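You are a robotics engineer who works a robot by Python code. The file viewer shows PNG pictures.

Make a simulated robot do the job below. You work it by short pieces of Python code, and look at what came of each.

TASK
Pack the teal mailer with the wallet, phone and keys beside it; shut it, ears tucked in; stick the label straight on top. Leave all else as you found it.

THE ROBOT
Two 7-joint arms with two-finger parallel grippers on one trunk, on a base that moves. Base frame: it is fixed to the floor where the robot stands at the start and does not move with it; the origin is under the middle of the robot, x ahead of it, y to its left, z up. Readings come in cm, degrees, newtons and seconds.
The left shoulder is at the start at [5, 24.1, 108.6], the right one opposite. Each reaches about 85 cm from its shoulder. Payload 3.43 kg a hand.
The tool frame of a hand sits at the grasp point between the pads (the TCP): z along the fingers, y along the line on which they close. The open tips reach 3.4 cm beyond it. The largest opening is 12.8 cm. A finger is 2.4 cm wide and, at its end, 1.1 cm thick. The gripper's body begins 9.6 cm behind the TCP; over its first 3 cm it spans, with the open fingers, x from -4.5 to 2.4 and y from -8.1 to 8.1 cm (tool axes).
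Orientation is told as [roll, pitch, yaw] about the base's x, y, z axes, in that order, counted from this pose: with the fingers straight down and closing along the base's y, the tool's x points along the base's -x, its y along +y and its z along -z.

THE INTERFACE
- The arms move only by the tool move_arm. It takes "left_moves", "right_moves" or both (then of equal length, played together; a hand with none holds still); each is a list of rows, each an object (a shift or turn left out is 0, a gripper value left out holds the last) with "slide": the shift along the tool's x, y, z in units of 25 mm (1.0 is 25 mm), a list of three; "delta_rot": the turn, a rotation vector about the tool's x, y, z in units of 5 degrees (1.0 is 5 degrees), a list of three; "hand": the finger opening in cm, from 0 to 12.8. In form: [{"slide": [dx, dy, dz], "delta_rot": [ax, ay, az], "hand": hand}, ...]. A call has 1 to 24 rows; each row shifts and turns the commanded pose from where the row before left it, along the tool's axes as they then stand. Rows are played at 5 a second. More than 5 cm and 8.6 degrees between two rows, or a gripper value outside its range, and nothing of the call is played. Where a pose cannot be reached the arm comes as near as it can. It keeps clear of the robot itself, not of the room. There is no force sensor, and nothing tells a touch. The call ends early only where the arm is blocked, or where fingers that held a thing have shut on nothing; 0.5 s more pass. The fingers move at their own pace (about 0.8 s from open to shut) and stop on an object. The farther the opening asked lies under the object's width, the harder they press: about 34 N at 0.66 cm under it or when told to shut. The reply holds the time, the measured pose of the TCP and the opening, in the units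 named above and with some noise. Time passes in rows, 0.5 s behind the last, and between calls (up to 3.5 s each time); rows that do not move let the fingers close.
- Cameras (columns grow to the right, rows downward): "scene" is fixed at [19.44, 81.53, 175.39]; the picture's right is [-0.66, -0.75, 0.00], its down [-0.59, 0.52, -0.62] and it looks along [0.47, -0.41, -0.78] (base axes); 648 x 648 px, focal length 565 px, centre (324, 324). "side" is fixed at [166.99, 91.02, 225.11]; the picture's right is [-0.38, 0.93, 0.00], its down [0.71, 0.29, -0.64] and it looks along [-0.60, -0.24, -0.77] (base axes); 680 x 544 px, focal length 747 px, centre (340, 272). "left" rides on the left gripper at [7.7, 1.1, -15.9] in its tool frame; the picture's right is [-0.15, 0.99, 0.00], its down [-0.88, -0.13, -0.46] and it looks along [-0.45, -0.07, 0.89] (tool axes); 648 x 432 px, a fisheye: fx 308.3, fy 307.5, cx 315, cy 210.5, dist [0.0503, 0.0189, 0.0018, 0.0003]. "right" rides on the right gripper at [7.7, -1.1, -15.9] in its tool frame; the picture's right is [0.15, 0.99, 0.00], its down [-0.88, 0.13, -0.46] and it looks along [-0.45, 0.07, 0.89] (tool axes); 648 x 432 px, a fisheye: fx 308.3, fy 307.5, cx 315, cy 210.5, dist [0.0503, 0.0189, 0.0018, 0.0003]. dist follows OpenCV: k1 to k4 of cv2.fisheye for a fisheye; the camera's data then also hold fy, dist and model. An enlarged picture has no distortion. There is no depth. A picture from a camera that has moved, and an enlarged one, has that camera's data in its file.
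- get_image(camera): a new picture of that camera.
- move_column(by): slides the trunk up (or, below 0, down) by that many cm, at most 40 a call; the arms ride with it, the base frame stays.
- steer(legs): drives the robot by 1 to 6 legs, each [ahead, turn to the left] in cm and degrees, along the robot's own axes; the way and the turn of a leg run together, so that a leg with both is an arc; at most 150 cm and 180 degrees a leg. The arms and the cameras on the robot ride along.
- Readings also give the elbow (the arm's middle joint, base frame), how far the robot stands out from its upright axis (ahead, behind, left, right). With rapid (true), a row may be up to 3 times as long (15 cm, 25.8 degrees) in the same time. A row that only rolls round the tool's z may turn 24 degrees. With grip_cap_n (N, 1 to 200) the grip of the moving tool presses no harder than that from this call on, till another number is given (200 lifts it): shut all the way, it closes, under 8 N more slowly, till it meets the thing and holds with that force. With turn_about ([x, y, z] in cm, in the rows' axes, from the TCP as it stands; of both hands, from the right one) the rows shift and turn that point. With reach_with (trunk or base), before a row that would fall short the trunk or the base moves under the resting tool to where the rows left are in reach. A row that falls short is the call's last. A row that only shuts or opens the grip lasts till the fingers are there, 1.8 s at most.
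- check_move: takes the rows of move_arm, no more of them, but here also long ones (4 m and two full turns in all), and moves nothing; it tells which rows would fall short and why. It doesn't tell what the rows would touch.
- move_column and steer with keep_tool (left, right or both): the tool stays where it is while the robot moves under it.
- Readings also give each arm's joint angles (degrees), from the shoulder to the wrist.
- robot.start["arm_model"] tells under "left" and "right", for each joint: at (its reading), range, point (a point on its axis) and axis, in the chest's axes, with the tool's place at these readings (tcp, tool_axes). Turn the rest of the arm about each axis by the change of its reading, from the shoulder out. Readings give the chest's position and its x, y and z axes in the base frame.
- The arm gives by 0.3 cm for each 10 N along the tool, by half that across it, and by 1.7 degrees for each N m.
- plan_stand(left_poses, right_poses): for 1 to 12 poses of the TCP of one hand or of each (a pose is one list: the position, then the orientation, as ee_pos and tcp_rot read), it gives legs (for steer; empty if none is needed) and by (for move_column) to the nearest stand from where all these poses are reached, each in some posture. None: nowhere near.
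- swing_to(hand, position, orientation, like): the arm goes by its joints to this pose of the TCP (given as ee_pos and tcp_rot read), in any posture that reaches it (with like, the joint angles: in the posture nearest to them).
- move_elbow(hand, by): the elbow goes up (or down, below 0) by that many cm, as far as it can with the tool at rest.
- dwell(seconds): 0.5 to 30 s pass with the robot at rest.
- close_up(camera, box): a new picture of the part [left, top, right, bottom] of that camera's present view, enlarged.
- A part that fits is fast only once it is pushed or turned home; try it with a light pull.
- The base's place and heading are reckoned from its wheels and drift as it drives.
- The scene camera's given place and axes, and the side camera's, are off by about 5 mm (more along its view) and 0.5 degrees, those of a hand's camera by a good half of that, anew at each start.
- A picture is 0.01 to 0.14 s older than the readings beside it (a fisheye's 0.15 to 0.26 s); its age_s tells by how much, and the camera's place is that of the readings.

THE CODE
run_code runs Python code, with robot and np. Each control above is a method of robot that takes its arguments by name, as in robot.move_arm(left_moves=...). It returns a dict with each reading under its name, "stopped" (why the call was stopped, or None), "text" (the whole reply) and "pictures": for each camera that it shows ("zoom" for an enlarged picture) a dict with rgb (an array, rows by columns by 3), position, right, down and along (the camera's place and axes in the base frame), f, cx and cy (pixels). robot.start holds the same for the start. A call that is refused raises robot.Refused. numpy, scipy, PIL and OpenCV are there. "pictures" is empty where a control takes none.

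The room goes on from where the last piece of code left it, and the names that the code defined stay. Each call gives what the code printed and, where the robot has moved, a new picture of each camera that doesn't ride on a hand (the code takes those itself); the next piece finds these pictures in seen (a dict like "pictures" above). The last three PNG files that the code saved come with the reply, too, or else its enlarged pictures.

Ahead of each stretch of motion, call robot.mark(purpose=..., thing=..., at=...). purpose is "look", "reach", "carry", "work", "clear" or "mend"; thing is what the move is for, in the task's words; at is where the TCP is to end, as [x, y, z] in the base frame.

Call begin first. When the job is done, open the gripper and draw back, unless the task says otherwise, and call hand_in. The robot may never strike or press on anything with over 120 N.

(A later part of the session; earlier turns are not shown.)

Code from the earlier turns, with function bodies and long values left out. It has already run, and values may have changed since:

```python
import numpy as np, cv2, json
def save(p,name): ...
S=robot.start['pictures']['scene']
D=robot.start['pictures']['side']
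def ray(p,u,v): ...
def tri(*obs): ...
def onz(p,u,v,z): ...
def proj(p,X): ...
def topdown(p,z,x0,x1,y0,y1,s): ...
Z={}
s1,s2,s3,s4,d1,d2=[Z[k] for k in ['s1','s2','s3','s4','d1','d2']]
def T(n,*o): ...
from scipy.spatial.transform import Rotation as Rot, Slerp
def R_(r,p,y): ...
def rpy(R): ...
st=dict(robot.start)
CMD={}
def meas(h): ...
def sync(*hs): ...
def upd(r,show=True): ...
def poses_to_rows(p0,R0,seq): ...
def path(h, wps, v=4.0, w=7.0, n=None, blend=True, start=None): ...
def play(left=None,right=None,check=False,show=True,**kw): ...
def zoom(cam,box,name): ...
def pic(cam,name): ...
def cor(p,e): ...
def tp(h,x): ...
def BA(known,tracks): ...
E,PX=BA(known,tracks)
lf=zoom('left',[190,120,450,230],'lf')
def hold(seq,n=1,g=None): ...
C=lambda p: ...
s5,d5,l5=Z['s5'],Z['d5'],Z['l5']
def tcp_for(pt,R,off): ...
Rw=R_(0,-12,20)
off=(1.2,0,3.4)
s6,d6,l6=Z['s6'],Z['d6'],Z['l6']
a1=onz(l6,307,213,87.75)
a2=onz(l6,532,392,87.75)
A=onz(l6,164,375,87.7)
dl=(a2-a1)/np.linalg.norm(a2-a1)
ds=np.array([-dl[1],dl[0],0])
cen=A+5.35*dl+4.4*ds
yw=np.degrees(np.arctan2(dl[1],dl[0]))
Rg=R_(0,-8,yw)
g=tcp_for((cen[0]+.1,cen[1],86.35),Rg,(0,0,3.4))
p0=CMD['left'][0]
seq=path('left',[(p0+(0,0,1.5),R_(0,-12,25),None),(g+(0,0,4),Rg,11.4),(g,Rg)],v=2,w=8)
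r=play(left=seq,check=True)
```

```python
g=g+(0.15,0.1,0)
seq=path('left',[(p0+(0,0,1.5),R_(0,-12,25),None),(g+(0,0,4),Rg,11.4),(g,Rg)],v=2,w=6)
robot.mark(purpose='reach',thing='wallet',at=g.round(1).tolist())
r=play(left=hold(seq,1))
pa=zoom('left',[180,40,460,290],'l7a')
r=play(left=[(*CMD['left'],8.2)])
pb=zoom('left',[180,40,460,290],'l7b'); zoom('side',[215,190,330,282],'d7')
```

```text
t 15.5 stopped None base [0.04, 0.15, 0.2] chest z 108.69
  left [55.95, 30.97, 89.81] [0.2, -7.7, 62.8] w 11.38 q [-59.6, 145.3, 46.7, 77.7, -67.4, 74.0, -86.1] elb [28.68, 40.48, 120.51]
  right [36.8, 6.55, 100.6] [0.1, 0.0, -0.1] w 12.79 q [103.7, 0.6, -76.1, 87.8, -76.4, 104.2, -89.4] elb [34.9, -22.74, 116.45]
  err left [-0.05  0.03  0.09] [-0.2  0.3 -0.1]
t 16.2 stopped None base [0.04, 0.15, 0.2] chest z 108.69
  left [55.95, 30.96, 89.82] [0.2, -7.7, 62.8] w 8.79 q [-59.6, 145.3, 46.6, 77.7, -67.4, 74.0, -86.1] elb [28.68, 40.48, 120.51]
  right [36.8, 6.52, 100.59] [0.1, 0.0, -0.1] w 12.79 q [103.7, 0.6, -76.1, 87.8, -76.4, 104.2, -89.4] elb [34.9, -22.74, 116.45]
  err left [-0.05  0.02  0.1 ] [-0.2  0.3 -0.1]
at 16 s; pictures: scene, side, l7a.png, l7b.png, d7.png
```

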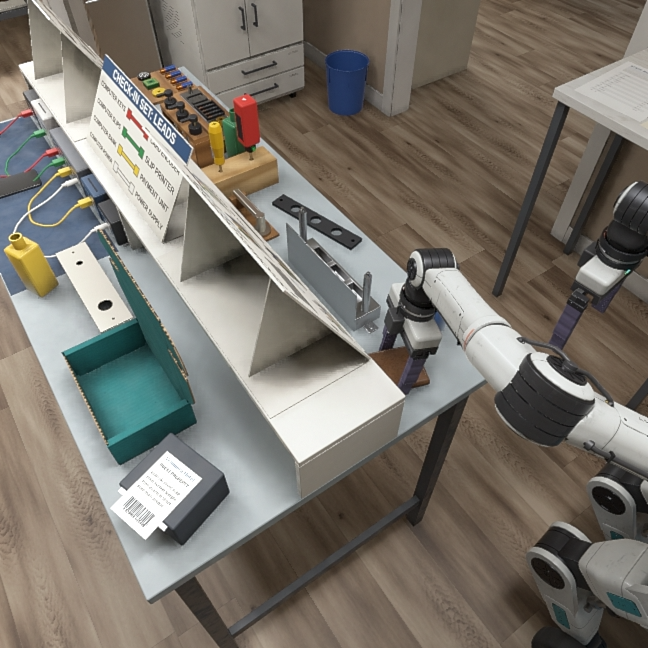

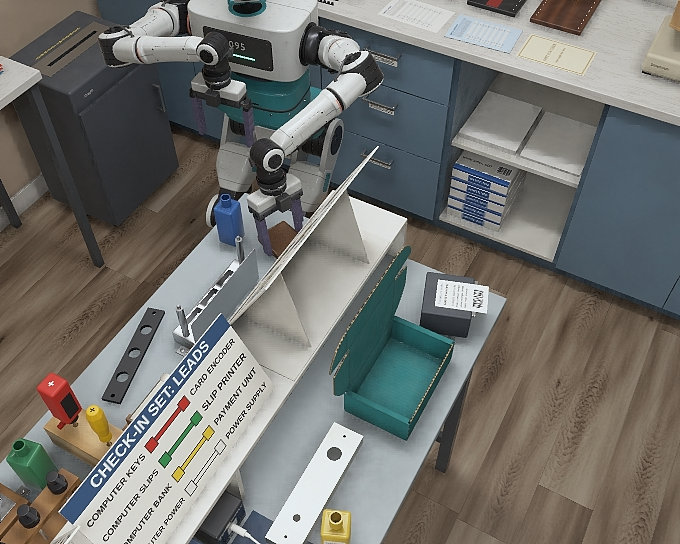

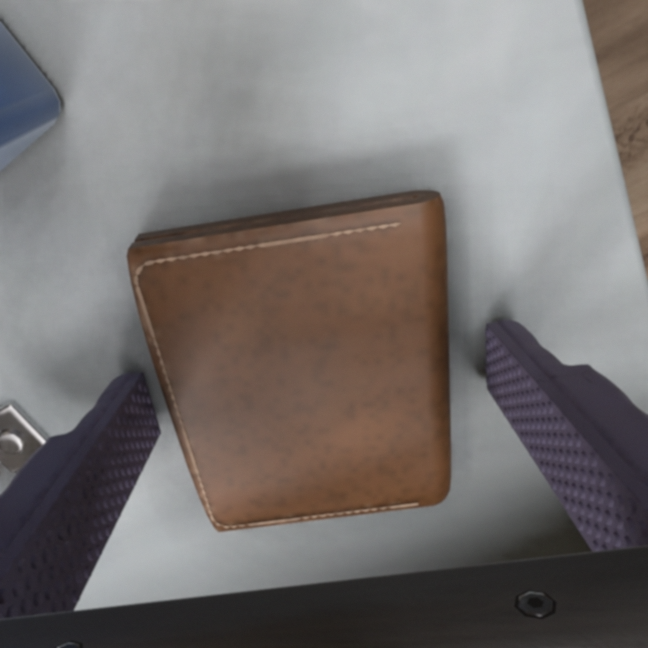

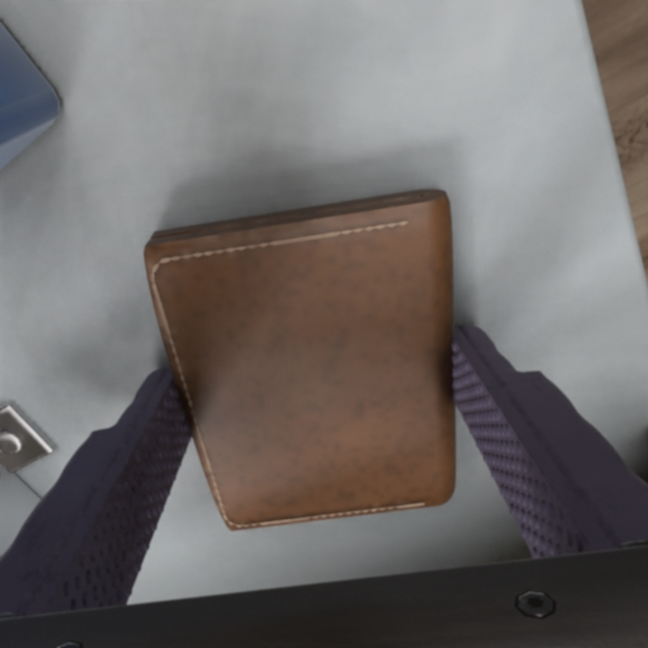

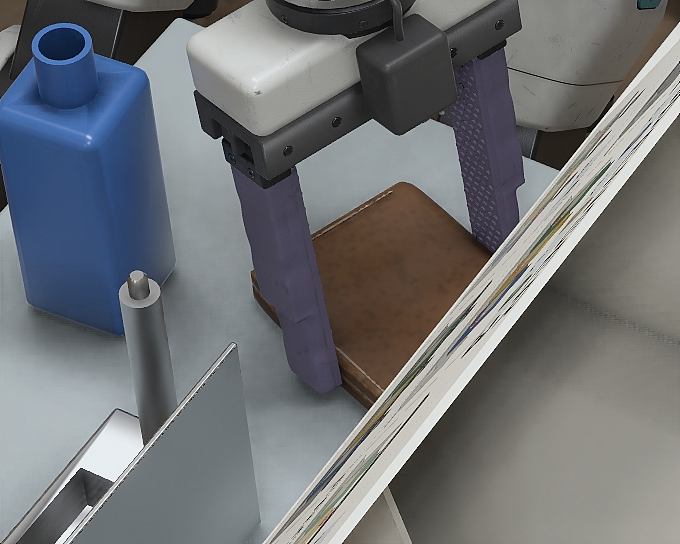

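```python
robot.mark(purpose='carry',thing='wallet',at=[84,71,90])
r=upd(robot.move_column(by=13)); sync()
zoom('left',[180,40,460,290],'l8')
AM=robot.start['arm_model']
def fk(h,q):
    m=AM[h]; R=np.eye(3); t=np.zeros(3); pts=[]
    for i in range(7):
        a=np.array(m['axis'][i]);a=a/np.linalg.norm(a); p=np.array(m['point'][i]); pts.append(R@p+t)
        Ri=Rot.from_rotvec(a*np.radians(q[i]-m['at'][i])).as_matrix()
        t=t+R@(p-Ri@p); R=R@Ri
    return R@np.array(m['tcp'])+t, R@np.array(m['tool_axes']).T, np.array(pts)
for h in ('left','right'):
    p,R,pts=fk(h,st[h+'_joint angles']); print(h,(p+st['chest position']).round(2),rpy(R),pts.round(1).tolist())
print(fk('left',[0]*7)[0],rpy(fk('left',[0]*7)[1]),rpy(fk('right',[0]*7)[1]))
```

```text
t 18.3 stopped None base [0.04, 0.15, 0.2] chest z 121.65
  left [56.06, 30.89, 102.77] [0.2, -7.7, 62.7] w 8.74 q [-59.7, 145.3, 46.6, 77.6, -67.4, 73.9, -86.1] elb [28.22, 40.76, 133.5]
  right [36.65, 6.57, 113.63] [0.1, 0.0, -0.1] w 12.79 q [103.7, 0.6, -76.2, 87.8, -76.5, 104.1, -89.3] elb [34.76, -22.58, 129.37]
left [ 56.04  30.93 102.73] [ 0.2 -7.7 62.9] [[5.0, 17.7, 0.0], [5.0, 24.1, 0.0], [11.6, 29.4, 3.9], [28.4, 40.6, 12.1], [37.6, 37.5, 10.3], [54.7, 28.1, 4.5], [55.0, 28.8, -1.0]]
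right [ 36.69   6.49 113.6 ] [-0.  -0.1 -0.2] [[5.0, -17.7, 0.0], [5.0, -24.1, 0.0], [14.0, -24.2, 2.2], [35.0, -22.5, 7.8], [36.9, -13.3, 10.6], [36.7, 6.5, 15.6], [36.7, 6.5, 10.1]]
[  4.98430618  24.1187529  -84.61098225] [0. 0. 0.] [ 0.  0. -0.]
at 18 s; pictures: scene, side, l8.png
```

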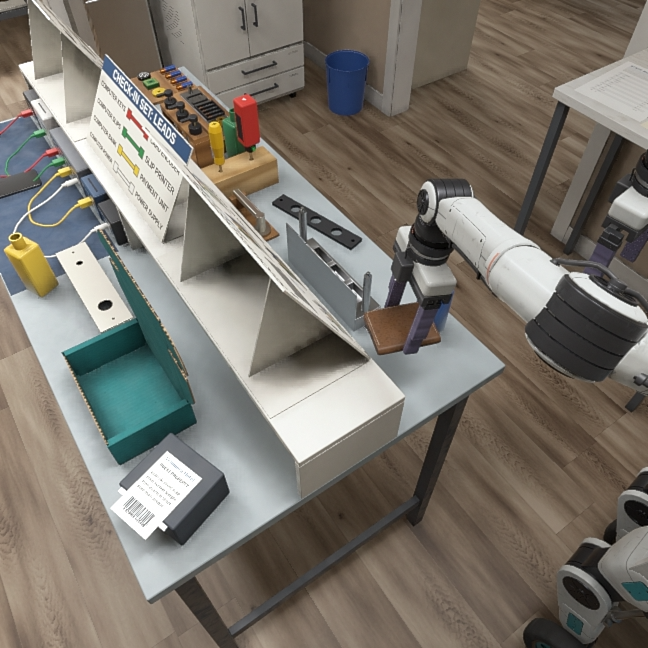

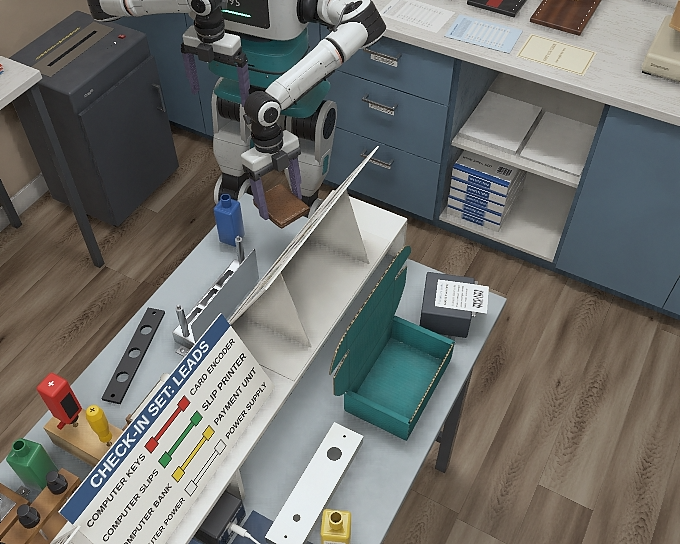

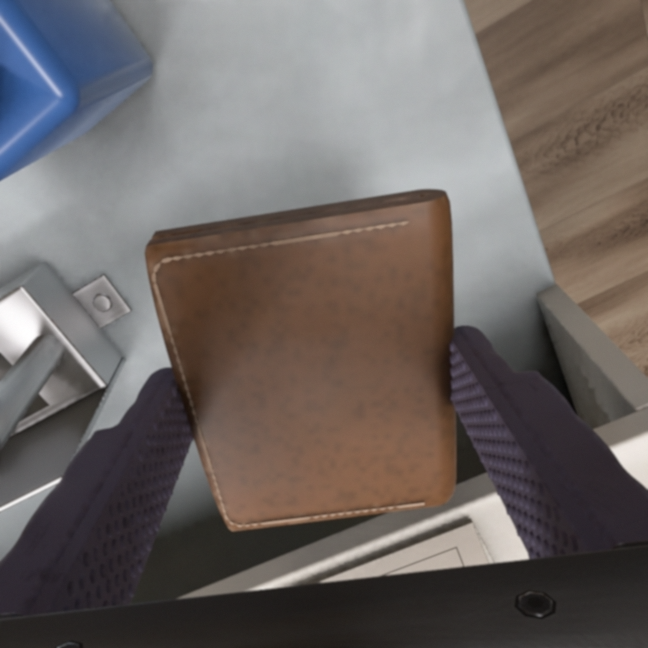

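```python
TH=np.radians(-6.95); eu=np.array([np.cos(TH),np.sin(TH),0]); ev=np.array([-np.sin(TH),np.cos(TH),0]); ez=np.array([0,0,1.])
uv_=lambda X:(round(float(np.dot(X[:2],eu[:2])),1),round(float(np.dot(X[:2],ev[:2])),1))
Elag=np.array([0.04,-0.13,-0.37,0.93,-0.16,0.])
for n,p,uv in [('caster',lf,(115,379)),('mach',lf,(172,407)),('mach2',lf,(195,404)),('rack',Z['b'],(400,548)),('rack2',Z['b'],(470,540)),('wall',lf,(160,432))]:
    print(n,uv_(onz(cor(p,Elag),*uv,0)))
for n,uv in dict(bin=(346,110),cab=(298,98),wall=(395,118),leg2=(498,293),wall2=(555,250),far=(20,25)).items(): print(n,uv_(onz(C(S),*uv,0)))
print('small table',uv_(onz(C(S),556,91,90)),uv_(onz(C(D),42,72,90)),uv_(onz(C(D),100,266,0)),'shredder',uv_(onz(C(D),118,226,0)))
print('table',uv_(PX['tabL']),uv_(PX['tabR']),uv_(onz(C(S),185,66,85.9)),uv_(onz(C(S),0,121,85.9)))
print('keys',uv_(onz(cor(Z['b'],Elag),338,326,86)),uv_(onz(cor(Z['b'],Elag),308,337,86)),'tray edge',uv_(onz(cor(Z['b'],Elag),320,393,85.9)),'phone',uv_(onz(C(S),15,183,86.5)))
print('box',uv_(PX['b1']),uv_(PX['b2']),'bottle',uv_(PX['bottle']))
X=tri((C(S),245,99),(C(D),51,385))[0];print('red driver',X,uv_(X))
X=tri((C(S),193,147),(C(D),222,313))[0];print('sign2',X,uv_(X))
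X=tri((C(S),195,118),(C(D),55,478))[0];print('pump',X,uv_(X))
for uv in [(168,93),(181,106),(195,118)]: print(uv_(onz(C(S),*uv,X[2])))
for q in ([0,0,0,90,0,90,0],[0,0,0,90,0,-90,0]):
    for h in ('left','right'): p,R,_=fk(h,q); print(h,q,p.round(1),R[:,2].round(2),R[:,0].round(2))
```

```text
caster (283.9, -31.6)
mach (316.5, -14.6)
mach2 (315.4, -4.3)
rack (620.1, 66.0)
rack2 (618.4, 83.3)
wall (345.0, -25.2)
bin (251.5, -97.7)
cab (278.3, -82.0)
wall (228.8, -115.7)
leg2 (99.9, -66.7)
wall2 (104.0, -106.5)
far (471.2, 25.8)
small table (100.9, -61.6) (30.9, -60.9) (33.6, -64.4) shredder (13.2, -72.3)
table (41.3, 92.8) (41.4, 19.1) (184.2, 18.3) (184.8, 76.5)
keys (157.1, 37.5) (158.6, 35.7) tray edge (170.8, 36.5) phone (151.9, 81.1)
box (63.5, 88.1) (85.9, 88.1) bottle (56.7, 25.5)
red driver [120.87  16.13 108.65] (118.0, 30.6)
sign2 [100.46  41.27 117.54] (94.7, 53.1)
pump [133.32  23.08 101.  ] (129.5, 39.0)
(144.4, 39.0)
(136.8, 38.9)
(129.9, 38.5)
left [0, 0, 0, 90, 0, 90, 0] [37.  24.1 -9.4] [ 0. -0.  1.] [ 1. -0. -0.]
right [0, 0, 0, 90, 0, 90, 0] [ 37.  -24.1  -9.4] [ 0. -0.  1.] [ 1. -0. -0.]
left [0, 0, 0, 90, 0, -90, 0] [ 37.   24.1 -56.6] [-0.  0. -1.] [-1. -0.  0.]
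right [0, 0, 0, 90, 0, -90, 0] [ 37.  -24.1 -56.6] [-0.  0. -1.] [-1. -0.  0.]
at 18 s; pictures: none, as the robot has not moved
```

```python
seq=path('left',[((44,29,110),R_(0,-8,40)),((30,27,116),R_(0,-8,15))])
r=play(left=seq,check=True)
if 'every row' in r['text']:
    r=play(left=seq)
    if not r['stopped'] and st['left_gripper_width']>8.5:
        robot.mark(purpose='reach',thing='keys',at=[159,21,89.5])
        r=upd(robot.steer(legs=[[15,-37.1],[20,0],[30,30],[68,0],[15.7,90]])); sync()
        print(uv_(np.array(st['robot x, y, heading'][:2])),st['stands out'])
        pic('right','r1'); pic('left','l9')
```

```text
every row is in reach
t 20.6 stopped None base [0.04, 0.15, 0.2] chest z 121.6
  left [29.7, 27.15, 116.26] [0.1, -8.1, 15.3] w 8.74 q [-20.2, 114.8, 56.6, 132.7, -57.6, 94.9, -104.1] elb [10.81, 51.92, 134.76]
  right [36.81, 6.49, 113.55] [0.1, 0.0, -0.1] w 12.79 q [103.8, 0.5, -76.1, 87.7, -76.4, 104.2, -89.4] elb [34.76, -22.58, 129.37]
  err left [-0.3   0.15  0.26] [ 0.1 -0.1  0.3]
t 32.9 stopped None base [134.45, -28.1, 84.7] chest z 121.66
  left [110.31, 4.07, 116.3] [0.1, -8.3, 100.0] w 8.74 q [-19.9, 114.6, 56.4, 132.9, -57.7, 94.8, -104.2] elb [84.39, -12.34, 134.79]
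  right [131.5, 8.98, 113.57] [0.0, 0.1, 84.8] w 12.79 q [103.8, 0.5, -76.0, 87.7, -76.3, 104.2, -89.4] elb [160.04, 4.88, 129.46]
(136.9, -11.6) [41.9, 28.0, 58.3, 29.6]
at 33 s; pictures: scene, side, r1.png, l9.png
```

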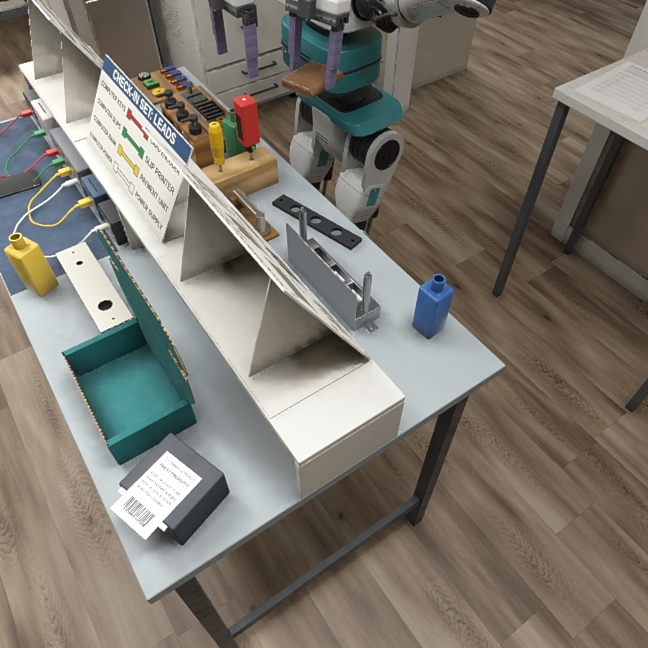

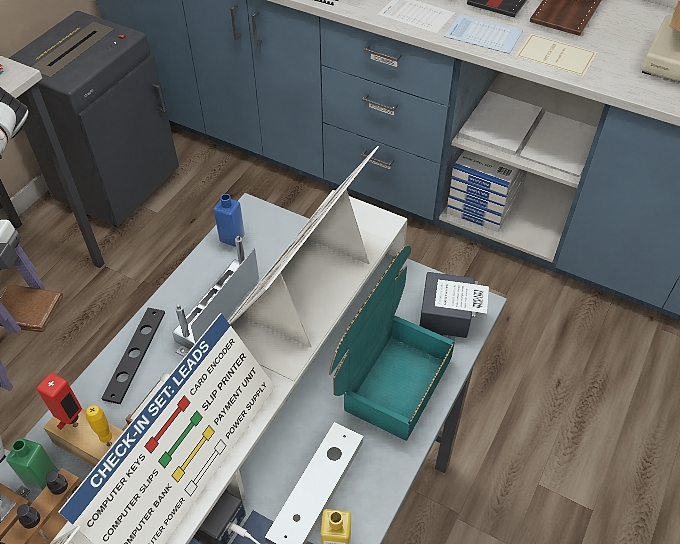

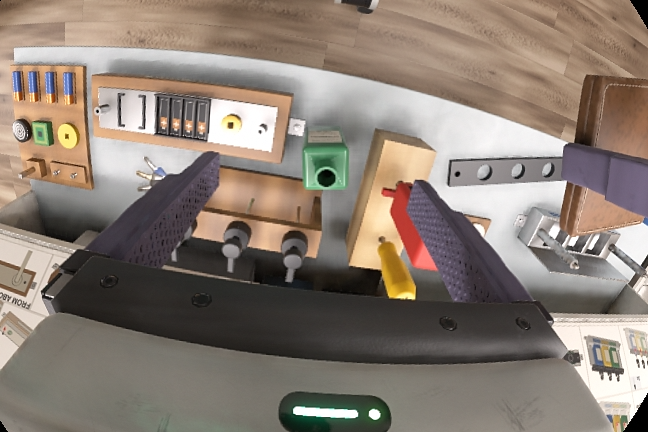

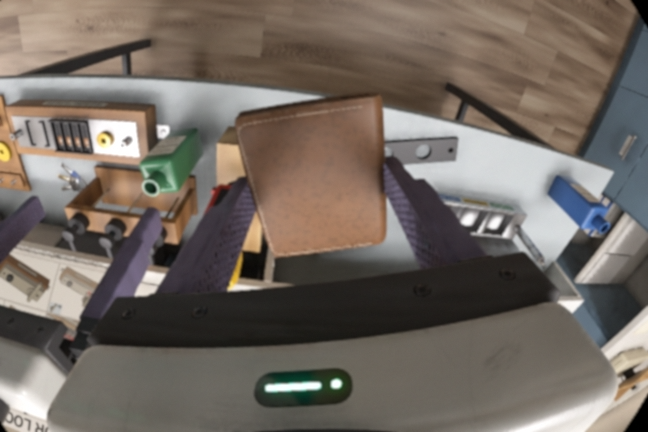

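```python
k1=zoom('right',[110,135,210,220],'k1'); k2=zoom('left',[30,135,125,225],'k2'); k3=zoom('left',[0,90,200,290],'k3')
```

```text
at 33 s; pictures: k1.png, k2.png, k3.png
```

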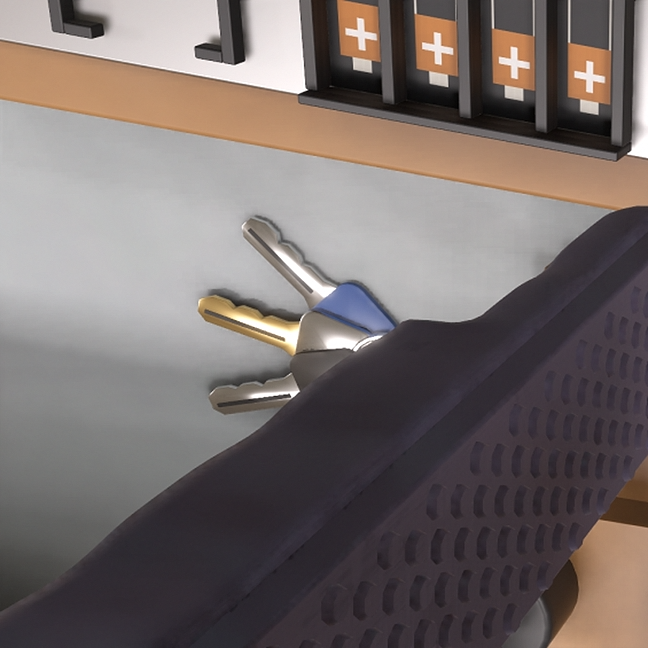

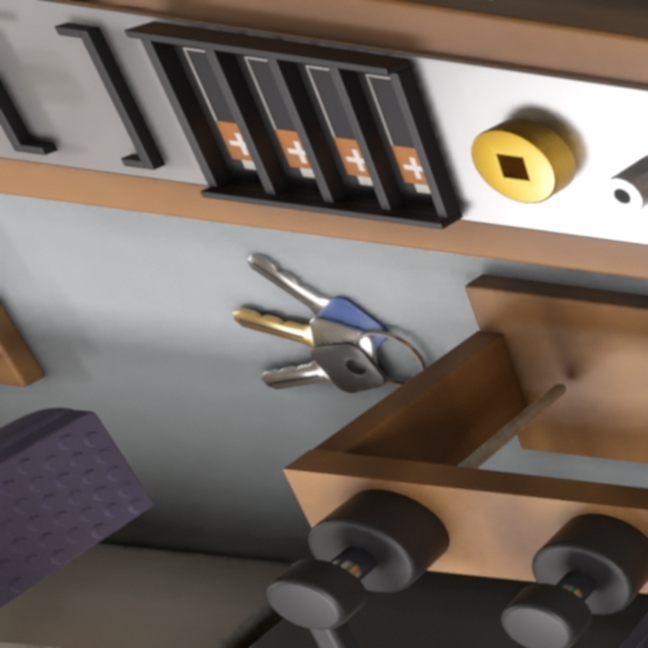

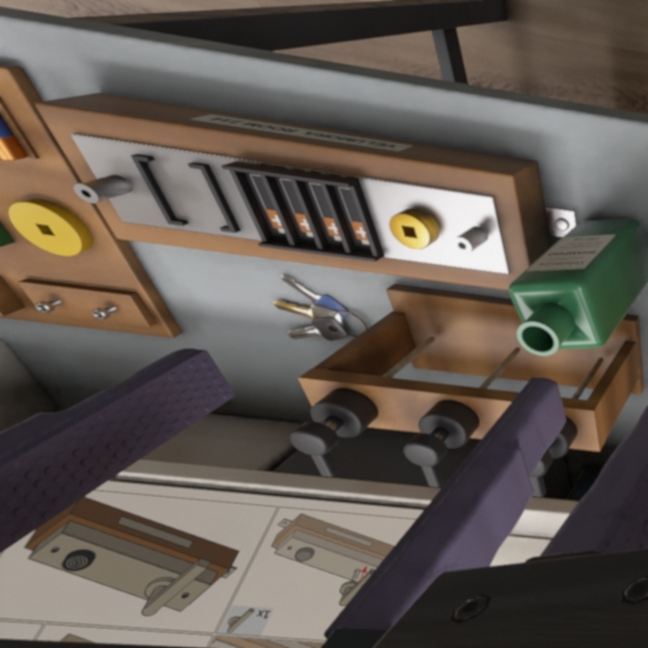

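```python
def U(X): X=np.array(X,float); return np.array([X@eu,X@ev,X[2]]).round(2)
def W(u,v,z): return u*eu+v*ev+z*ez
def TU(n,*o): X,e=tri(*o); print(n,U(X),e); return X
r1=Z['r1']
TU('tip1',(k1,245,219),(k2,249,256));TU('tip2',(k1,198,304),(k2,233,314));TU('tip3',(k1,209,398),(k2,263,377));TU('blue corner',(k1,352,282),(k2,338,296))
TU('gold/dark',(k1,296,353),(k2,313,346))
TU('batt corner',(k1,299,95),(k2,202,192))
TU('tray corner',(r1,92,190),(k3,176,336))
TU('green top',(r1,326,178),(k3,538,338))
print('green top fixed',U(tri((C(S),231,112),(C(D),20,447))[0]))
TU('red top',(r1,418,230),(Z['l9'],205,232))
for n,uv,z in [('blue2',(385,325),86.2),('dark far',(350,393),86.7),('dark2',(384,381),86.7),('ring',(427,360),86.4),('rack base',(467,287),86.5),('rack post',(503,334),86.5),('rack top',(284,468),96),('rack top',(284,468),95)]: print(n,U(onz(k2,*uv,z)))
for uv in [(170,478),(450,508),(40,465)]: print('riser edge top',U(onz(k3,*uv,99.3)))
for uv in [(0,232),(80,250),(560,320)]: print('riser edge top r',U(onz(r1,*uv,99.3)))
for uv in [(100,47),(300,67),(500,110)]: print('table edge',U(onz(r1,*uv,85.9)))
TU('rack top fixed',(C(S),160.5,104),(k3,309,402))
```

```text
tip1 [156.12  35.08  84.79] 0.15
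tip2 [157.75  37.97  84.9 ] 0.1
tip3 [157.77  41.07  84.92] 0.07
blue corner [153.02  36.37  85.05] 0.11
gold/dark [154.8   38.93  85.21] 0.09
batt corner [151.34  29.4   90.27] 0.19
tray corner [167.99  42.95  84.64] 0.08
green top [127.7   28.31  99.98] 0.09
green top fixed [128.1   29.69 100.56]
red top [118.97  29.52 105.74] 0.01
blue2 [150.56  36.89  86.2 ]
dark far [152.71  40.17  86.7 ]
dark2 [151.11  39.36  86.7 ]
ring [149.27  38.25  86.4 ]
rack base [146.48  34.43  86.5 ]
rack post [145.73  36.47  86.5 ]
rack top [147.26  36.83  96.  ]
rack top [148.3   37.67  95.  ]
riser edge top [156.58  44.9   99.3 ]
riser edge top [137.44  45.65  99.3 ]
riser edge top [164.85  44.68  99.3 ]
riser edge top r [177.8  45.3  99.3]
riser edge top r [160.16  44.64  99.3 ]
riser edge top r [80.62 46.65 99.3 ]
table edge [163.47  17.7   85.9 ]
table edge [132.74  18.11  85.9 ]
table edge [102.09  17.19  85.9 ]
rack top fixed [148.56  39.97  95.74] 0.64
at 33 s; pictures: none, as the robot has not moved
```

```python
def Rt(z,x):
    z=W(*z); z/=np.linalg.norm(z); x=W(*x); x-=z*(x@z); x/=np.linalg.norm(x); return np.stack([x,np.cross(z,x),z],1)
td=lambda a:np.tan(np.radians(a)); sd=lambda a:np.sin(np.radians(a)); cd=lambda a:np.cos(np.radians(a))
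Rk=Rt((-td(4),td(5),-1),(-1,0,0))
seq=hold(path('right',[(W(150,33,111),Rt((-td(4),td(5),-1),(-1,-0.25,0)),6.5),(W(153.6,36.9,98),Rk)]),1)
r=play(right=seq,check=True)
if 'every row' in r['text']:
    robot.mark(purpose='reach',thing='keys',at=W(153,37.7,89.5).round(1).tolist())
    r=play(right=seq)
    pic('right','r2'); k4=zoom('right',[230,30,410,210],'k4'); zoom('scene',[110,20,230,140],'a')
```

```text
every row is in reach
t 36.6 stopped None base [134.44, -28.1, 84.7] chest z 121.61
  left [110.27, 4.08, 116.29] [0.1, -8.3, 100.1] w 8.74 q [-19.8, 114.6, 56.5, 132.8, -57.6, 94.9, -104.2] elb [84.71, -12.43, 134.97]
  right [157.1, 18.22, 98.21] [5.4, 3.9, -6.7] w 6.48 q [92.0, 44.2, -92.2, 103.1, -91.6, 82.7, -29.3] elb [181.42, -3.52, 122.07]
  err right [0.16 0.18 0.21] [ 0.4 -0.1 -0.1]
at 37 s; pictures: scene, side, r2.png, k4.png, a.png
```

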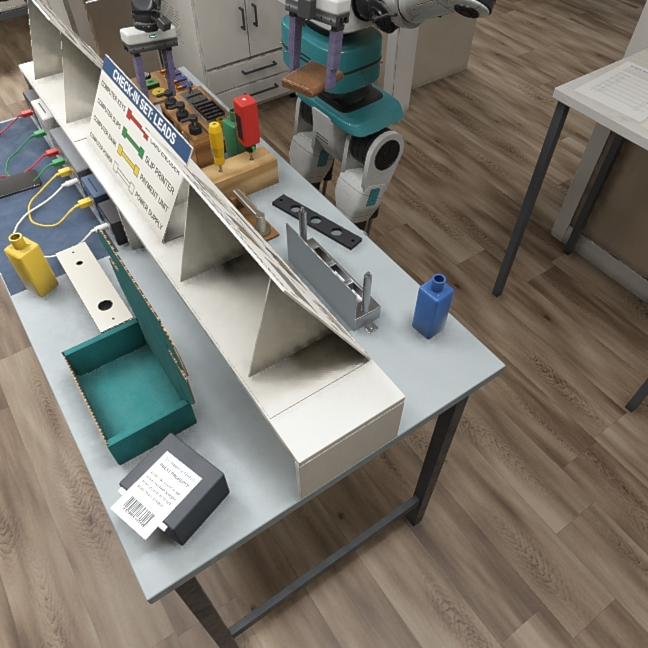

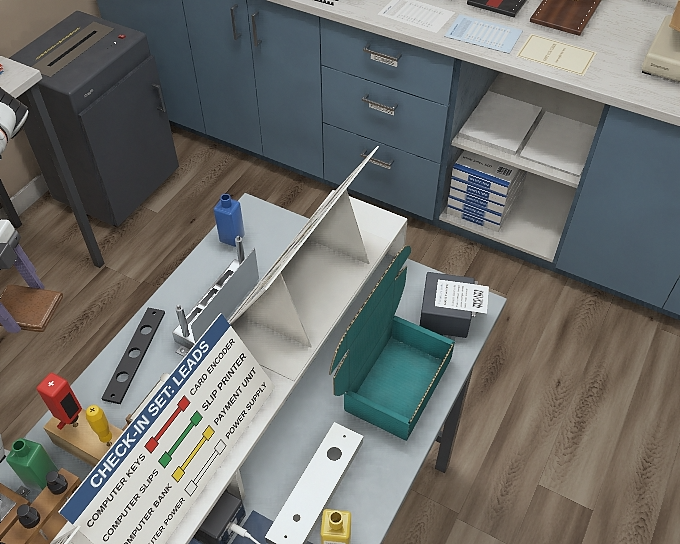

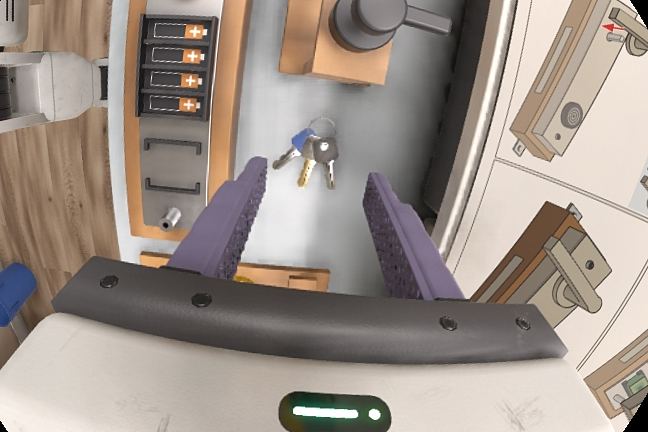

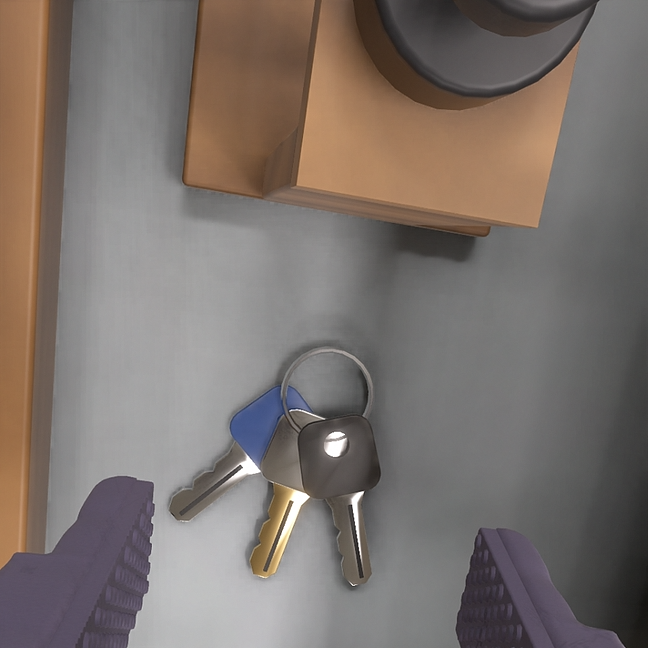

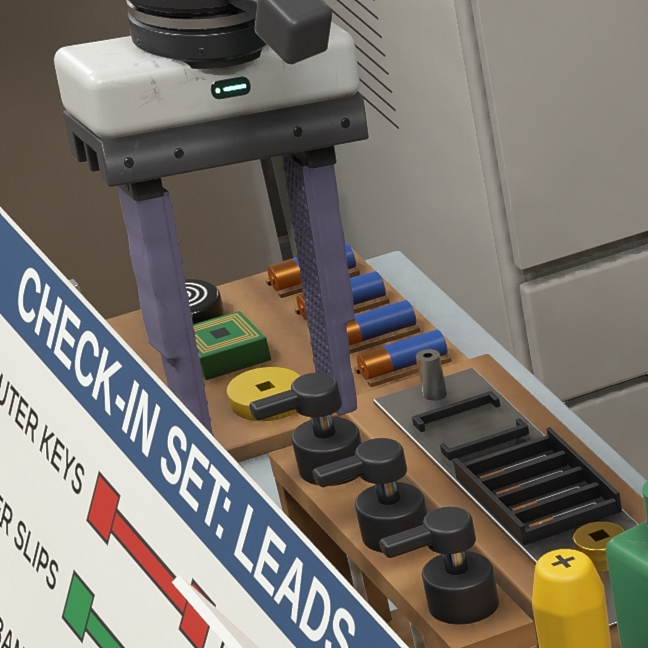

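```python
r2=Z['r2']
TU('tip1',(k1,245,219),(k4,173,517));TU('tip2',(k1,198,304),(k4,260,577));TU('tip3',(k1,209,398),(k4,356,586));TU('blue corner',(k1,352,282),(k4,231,424))
TU('gold/dark',(k1,296,353),(k4,310,495)); TU('batt',(k1,299,95),(r2,208,119))
for n,uv,z in [('tip1',(173,517),86.1),('tip2',(260,577),86.3),('tip3',(356,586),86.5),('blue L',(230,427),86.1),('blue top',(278,385),86.1),('dark R',(381,477),86.6),('dark R2',(371,425),86.6),('ring top',(328,347),86.3),('rack base',(183,184),86.5),('rack base2',(490,235),86.5),('rack top',(296,186),96),('rack top2',(538,227),96),('block foot',(58,320),85.9)]: print(n,U(onz(k4,*uv,z)))
for uv in [(503,20),(478,130),(452,235)]: print('riser edge',U(onz(r2,*uv,99.3)))
for x in (-1.2,1.2):
    for y in (-3.24,3.24): print(x,y,proj(k4,tp('right',(x,y,3.4))).round(1))
a=Z['a']
for x,y in ((1.2,-4.3),(1.2,-3.24),(1.2,3.24)): print(proj(C(a),tp('right',(x,y,3.4))))
print(U(meas('right')[0]))
```

```text
tip1 [155.54  34.62  85.73] 0.11
tip2 [157.1   37.46  85.89] 0.1
tip3 [157.02  40.47  86.04] 0.12
blue corner [152.55  35.99  85.88] 0.13
gold/dark [154.36  38.59  85.87] 0.14
batt [150.7   29.11  91.12] 0.29
tip1 [155.35  34.67  86.1 ]
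tip2 [156.87  37.47  86.3 ]
tip3 [156.77  40.44  86.5 ]
blue L [152.49  36.05  86.1 ]
blue top [151.13  37.26  86.1 ]
dark R [153.29  40.59  86.6 ]
dark R2 [151.82  40.03  86.6 ]
ring top [149.89  38.49  86.3 ]
rack base [146.39  34.1   86.5 ]
rack base2 [146.4   42.39  86.5 ]
rack top [146.38  36.14  96.  ]
rack top2 [146.39  40.52  96.  ]
block foot [150.23  31.06  85.9 ]
riser edge [141.37  45.52  99.3 ]
riser edge [147.73  45.46  99.3 ]
riser edge [154.38  45.9   99.3 ]
-1.2 -3.24 [146.1 594. ]
-1.2 3.24 [439.3 633.7]
1.2 -3.24 [154.9 488.1]
1.2 3.24 [463.4 532.2]
[380.77482717 414.81409174]
[361.28117856 419.11947357]
[239.59055988 445.99615473]
[153.74  37.1   98.21]
at 37 s; pictures: none, as the robot has not moved
```

```python
sync('right')
Rk=Rt((-td(1.5),td(2),-1),(-cd(9),sd(9),0))
g=tcp_for(W(152.6,38.25,86.02),Rk,(0,0,3.4))
seq=path('right',[(g+(0,-0.2,3),Rk),(g,Rk)],v=2.5)
r=play(right=hold(seq,1))
zoom('right',[210,80,430,280],'k5')
r=play(right=[(*CMD['right'],3.9)])
zoom('right',[210,80,430,280],'k6')
```

```text
t 38.0 stopped None base [134.44, -28.1, 84.7] chest z 121.62
  left [110.27, 4.04, 116.31] [0.1, -8.3, 100.1] w 8.74 q [-19.8, 114.6, 56.5, 132.8, -57.6, 94.9, -104.2] elb [84.71, -12.43, 134.97]
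  right [155.96, 19.44, 89.53] [1.3, 1.5, -15.8] w 6.49 q [83.6, 36.8, -96.3, 93.1, -96.4, 78.3, -22.0] elb [178.71, -1.08, 118.31]
  err right [-0.22  0.06  0.11] [-0.5 -0.2  0.1]
t 38.7 stopped None base [134.45, -28.09, 84.7] chest z 121.62
  left [110.27, 4.04, 116.29] [0.1, -8.3, 100.1] w 8.74 q [-19.8, 114.6, 56.5, 132.8, -57.6, 94.9, -104.2] elb [84.71, -12.43, 134.97]
  right [155.93, 19.27, 89.64] [1.4, 1.9, -15.9] w 3.9 q [83.6, 37.1, -96.1, 93.4, -96.2, 78.2, -22.2] elb [178.71, -1.16, 118.41]
  err right [-0.25 -0.11  0.22] [-0.3  0.2  0. ]
at 39 s; pictures: scene, side, k5.png, k6.png
```

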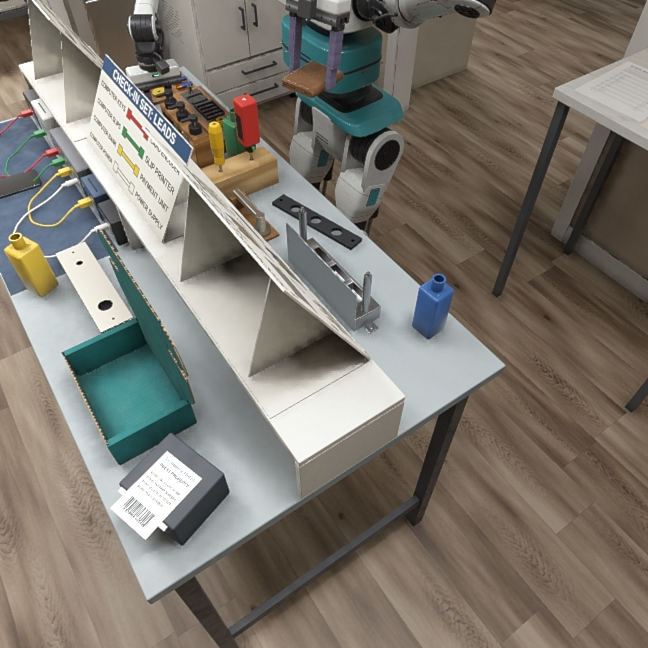

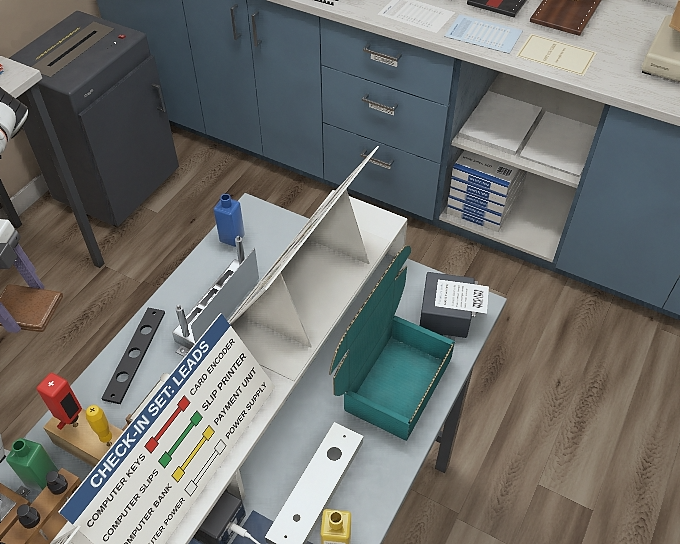

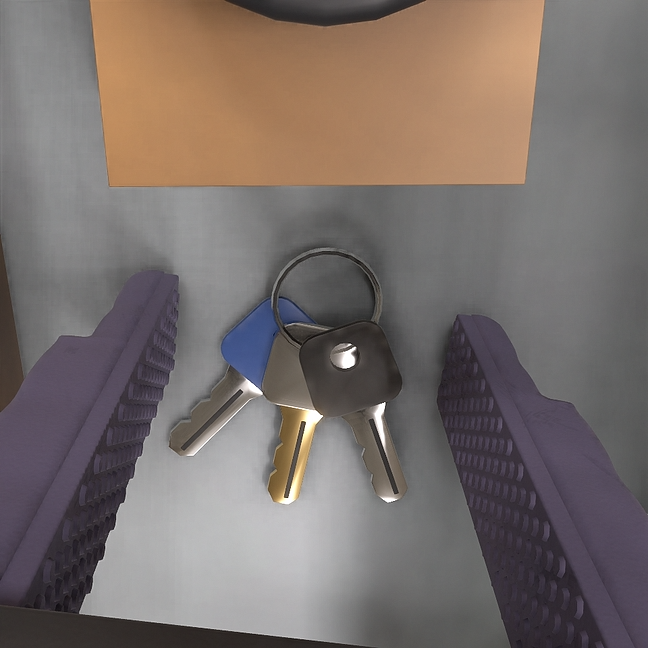

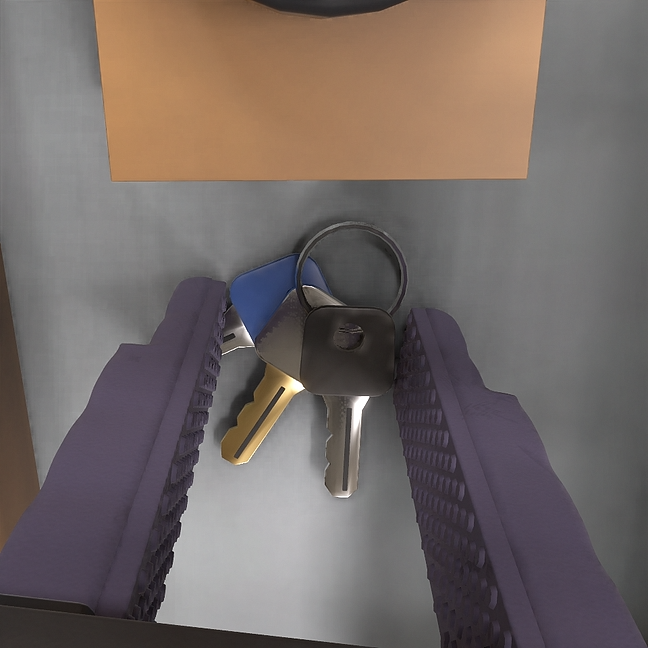

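```python
r=play(right=[(*CMD['right'],2.6)])
zoom('right',[210,80,430,280],'k7')
```

```text
t 39.5 stopped None base [134.45, -28.09, 84.7] chest z 121.5
  left [110.26, 4.03, 116.3] [0.1, -8.3, 100.1] w 8.74 q [-19.8, 114.6, 56.5, 132.8, -57.6, 94.9, -104.2] elb [84.71, -12.43, 134.97]
  right [155.91, 19.39, 89.69] [0.9, 1.9, -15.9] w 3.62 q [83.6, 36.9, -96.0, 92.8, -95.8, 78.4, -22.6] elb [178.52, -0.91, 118.36]
  err right [-0.27  0.01  0.27] [-0.8  0.3  0. ]
at 40 s; pictures: scene, side, k7.png
```

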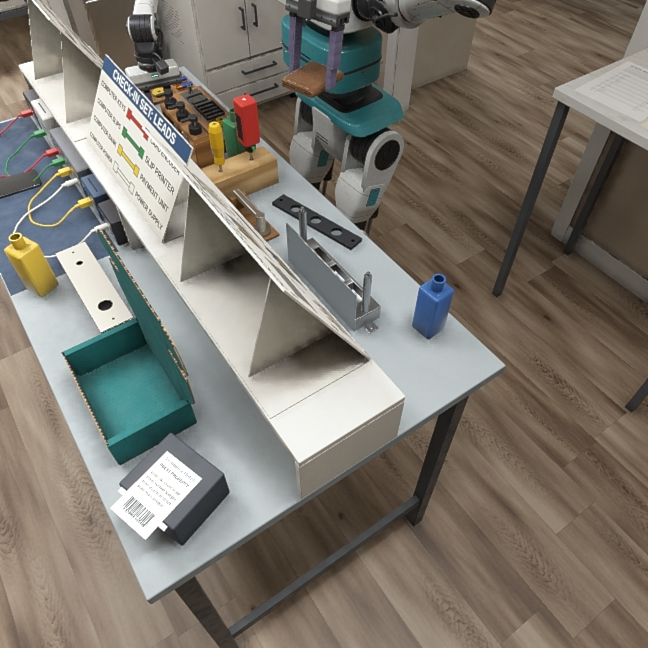

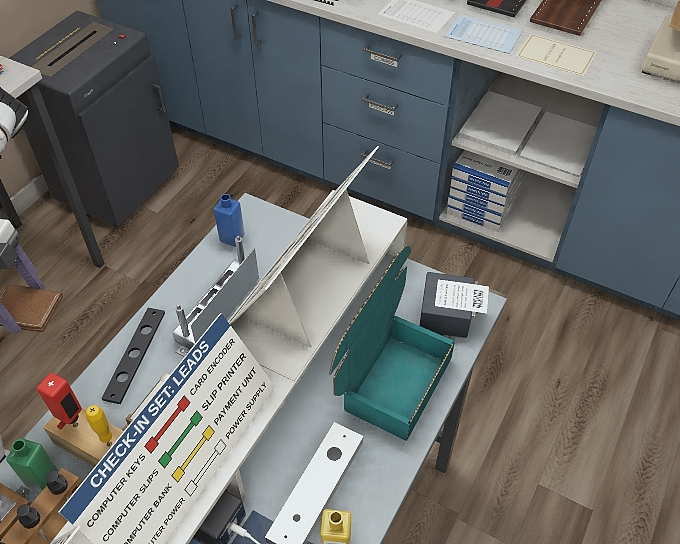

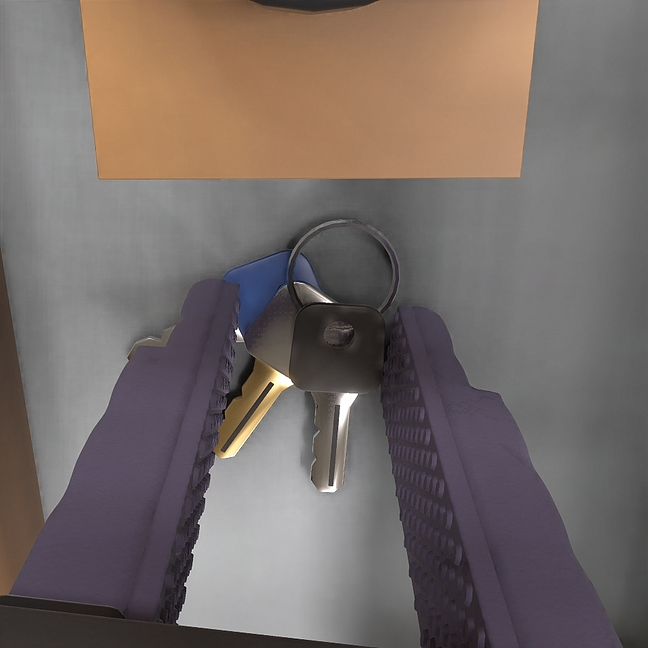

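```python
robot.mark(purpose='carry',thing='keys',at=[80,72,91])
p0,Rk=CMD['right']
r=play(right=path('right',[(p0+W(0.2,-0.4,5),Rk)],v=2.5))
zoom('right',[210,80,430,280],'k8')
```

```text
t 40.9 stopped stopped in row 4 (right hand): the held thing left the tool; the commanded pose is now the measured one base [134.44, -28.09, 84.7] chest z 121.49
  left [110.28, 4.08, 116.3] [0.1, -8.3, 100.1] w 8.74 q [-19.8, 114.7, 56.5, 132.8, -57.6, 94.9, -104.2] elb [84.71, -12.43, 134.97]
  right [155.99, 18.92, 94.39] [1.3, 1.9, -15.7] w 2.59 q [87.9, 38.6, -93.5, 96.4, -92.7, 83.2, -21.3] elb [179.42, -1.61, 120.38]
t: 40.9
left_ee_pos: [110.28, 4.08, 116.3]
left_tcp_rot: [0.1, -8.3, 100.1]
left_gripper_width: 8.74
left_joint angles: [-19.8, 114.7, 56.5, 132.8, -57.6, 94.9, -104.2]
left_elbow: [84.71, -12.43, 134.97]
right_ee_pos: [155.99, 18.92, 94.39]
right_tcp_rot: [1.3, 1.9, -15.7]
right_gripper_width: 2.59
right_joint angles: [87.9, 38.6, -93.5, 96.4, -92.7, 83.2, -21.3]
right_elbow: [179.42, -1.61, 120.38]
right joints allow a turn about the tool's z of: [190.0, -150.0]
trunk travel left (down, up): [-38.6, 1.5]
robot x, y, heading: [134.44, -28.09, 84.7]
stands out: [55.2, 28.0, 58.3, 48.2]
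chest position: [134.7, -28.09, 121.49]
chest axes: [[0.0901, 0.9959, -0.0001], [-0.9959, 0.0901, 0.0], [0.0, 0.0001, 1.0]]
stopped in row 4 (right hand): the held thing left the tool; the commanded pose is now the measured one
  err right [0. 0. 0.] [0. 0. 0.]
at 41 s; pictures: scene, side, k8.png
```

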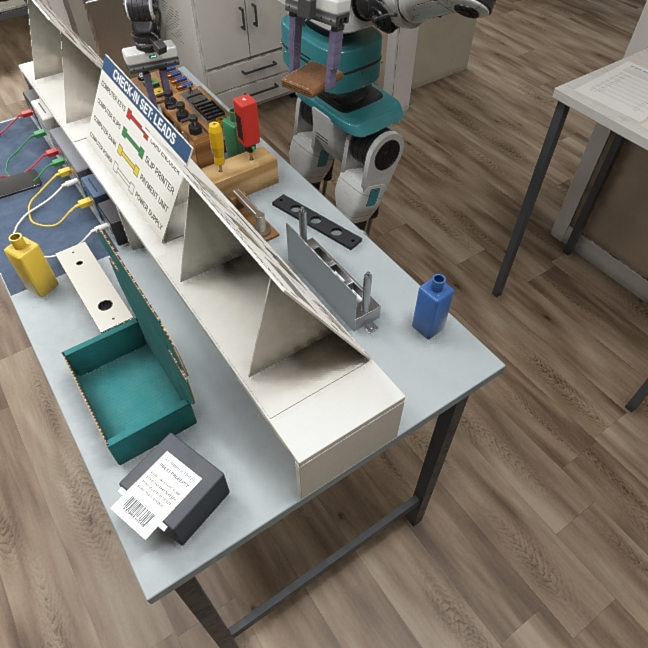

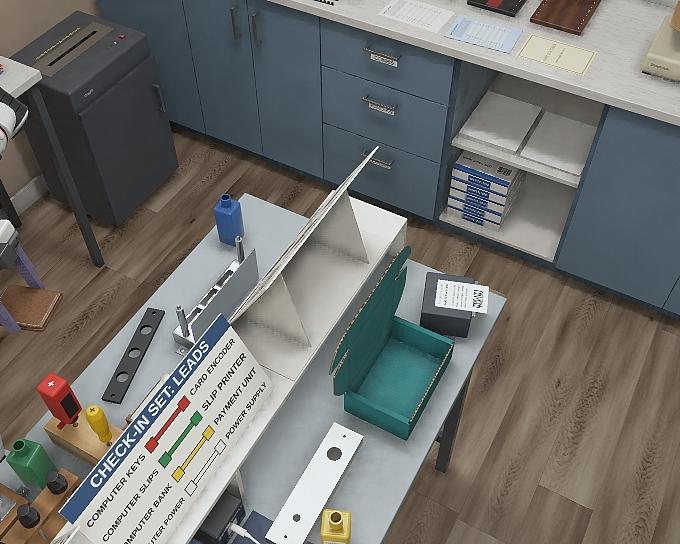

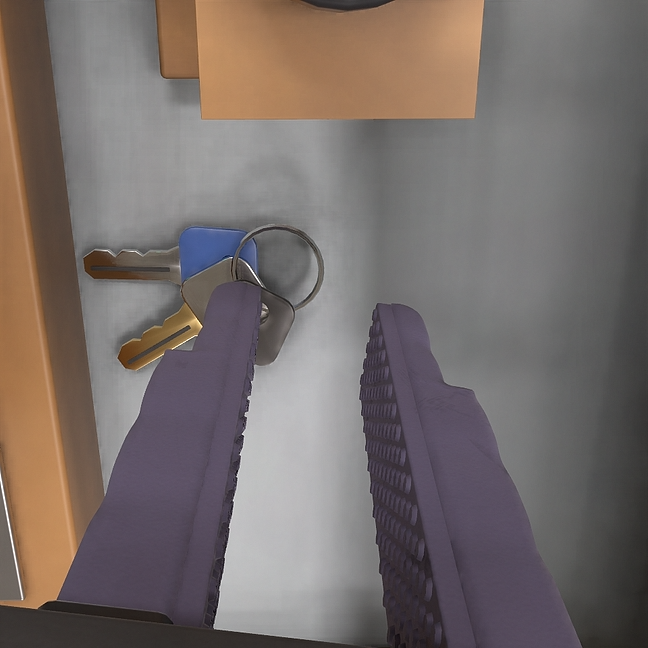

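```python
k8=Z['k8']
for n,uv,z in [('ring c',(278,267),86.45),('dark c',(258,326),86.6),('tip1',(83,265),86.1),('tip2',(121,362),86.3),('tip3 guess',(191,428),86.6)]: print(n,U(onz(k8,*uv,z)))
Rk=Rt((0,0,-1),(-sd(28),-cd(28),0))
robot.mark(purpose='mend',thing='keys',at=W(153.8,36.5,89.4).round(1).tolist())
seq=hold(path('right',[(W(153.6,36.8,94.6),Rk,9.0)],w=14),1)
try: r=play(right=seq)
except robot.Refused as e:
    print(e); r=play(right=hold(path('right',[(W(153.6,36.8,94.6),Rk,9.0)],w=8),1))
k9=zoom('right',[190,60,450,280],'k9')
```

```text
ring c [151.65  36.98  86.45]
dark c [153.41  36.34  86.6 ]
tip1 [151.6   31.21  86.1 ]
tip2 [154.61  32.05  86.3 ]
tip3 guess [156.79  34.09  86.6 ]
row 2 steps farther than a row can; nothing moved
t 43.5 stopped None base [134.45, -28.1, 84.7] chest z 121.49
  left [110.28, 4.09, 116.29] [0.1, -8.3, 100.1] w 8.74 q [-19.8, 114.6, 56.5, 132.8, -57.6, 94.9, -104.2] elb [84.71, -12.43, 134.97]
  right [157.08, 17.93, 94.65] [0.1, 0.2, 55.0] w 8.95 q [88.0, 39.5, -93.3, 97.2, -92.0, 85.6, -92.4] elb [179.7, -1.75, 120.31]
  err right [ 0.16 -0.01  0.05] [-0.1  0.2 -0.1]
at 43 s; pictures: scene, side, k9.png
```

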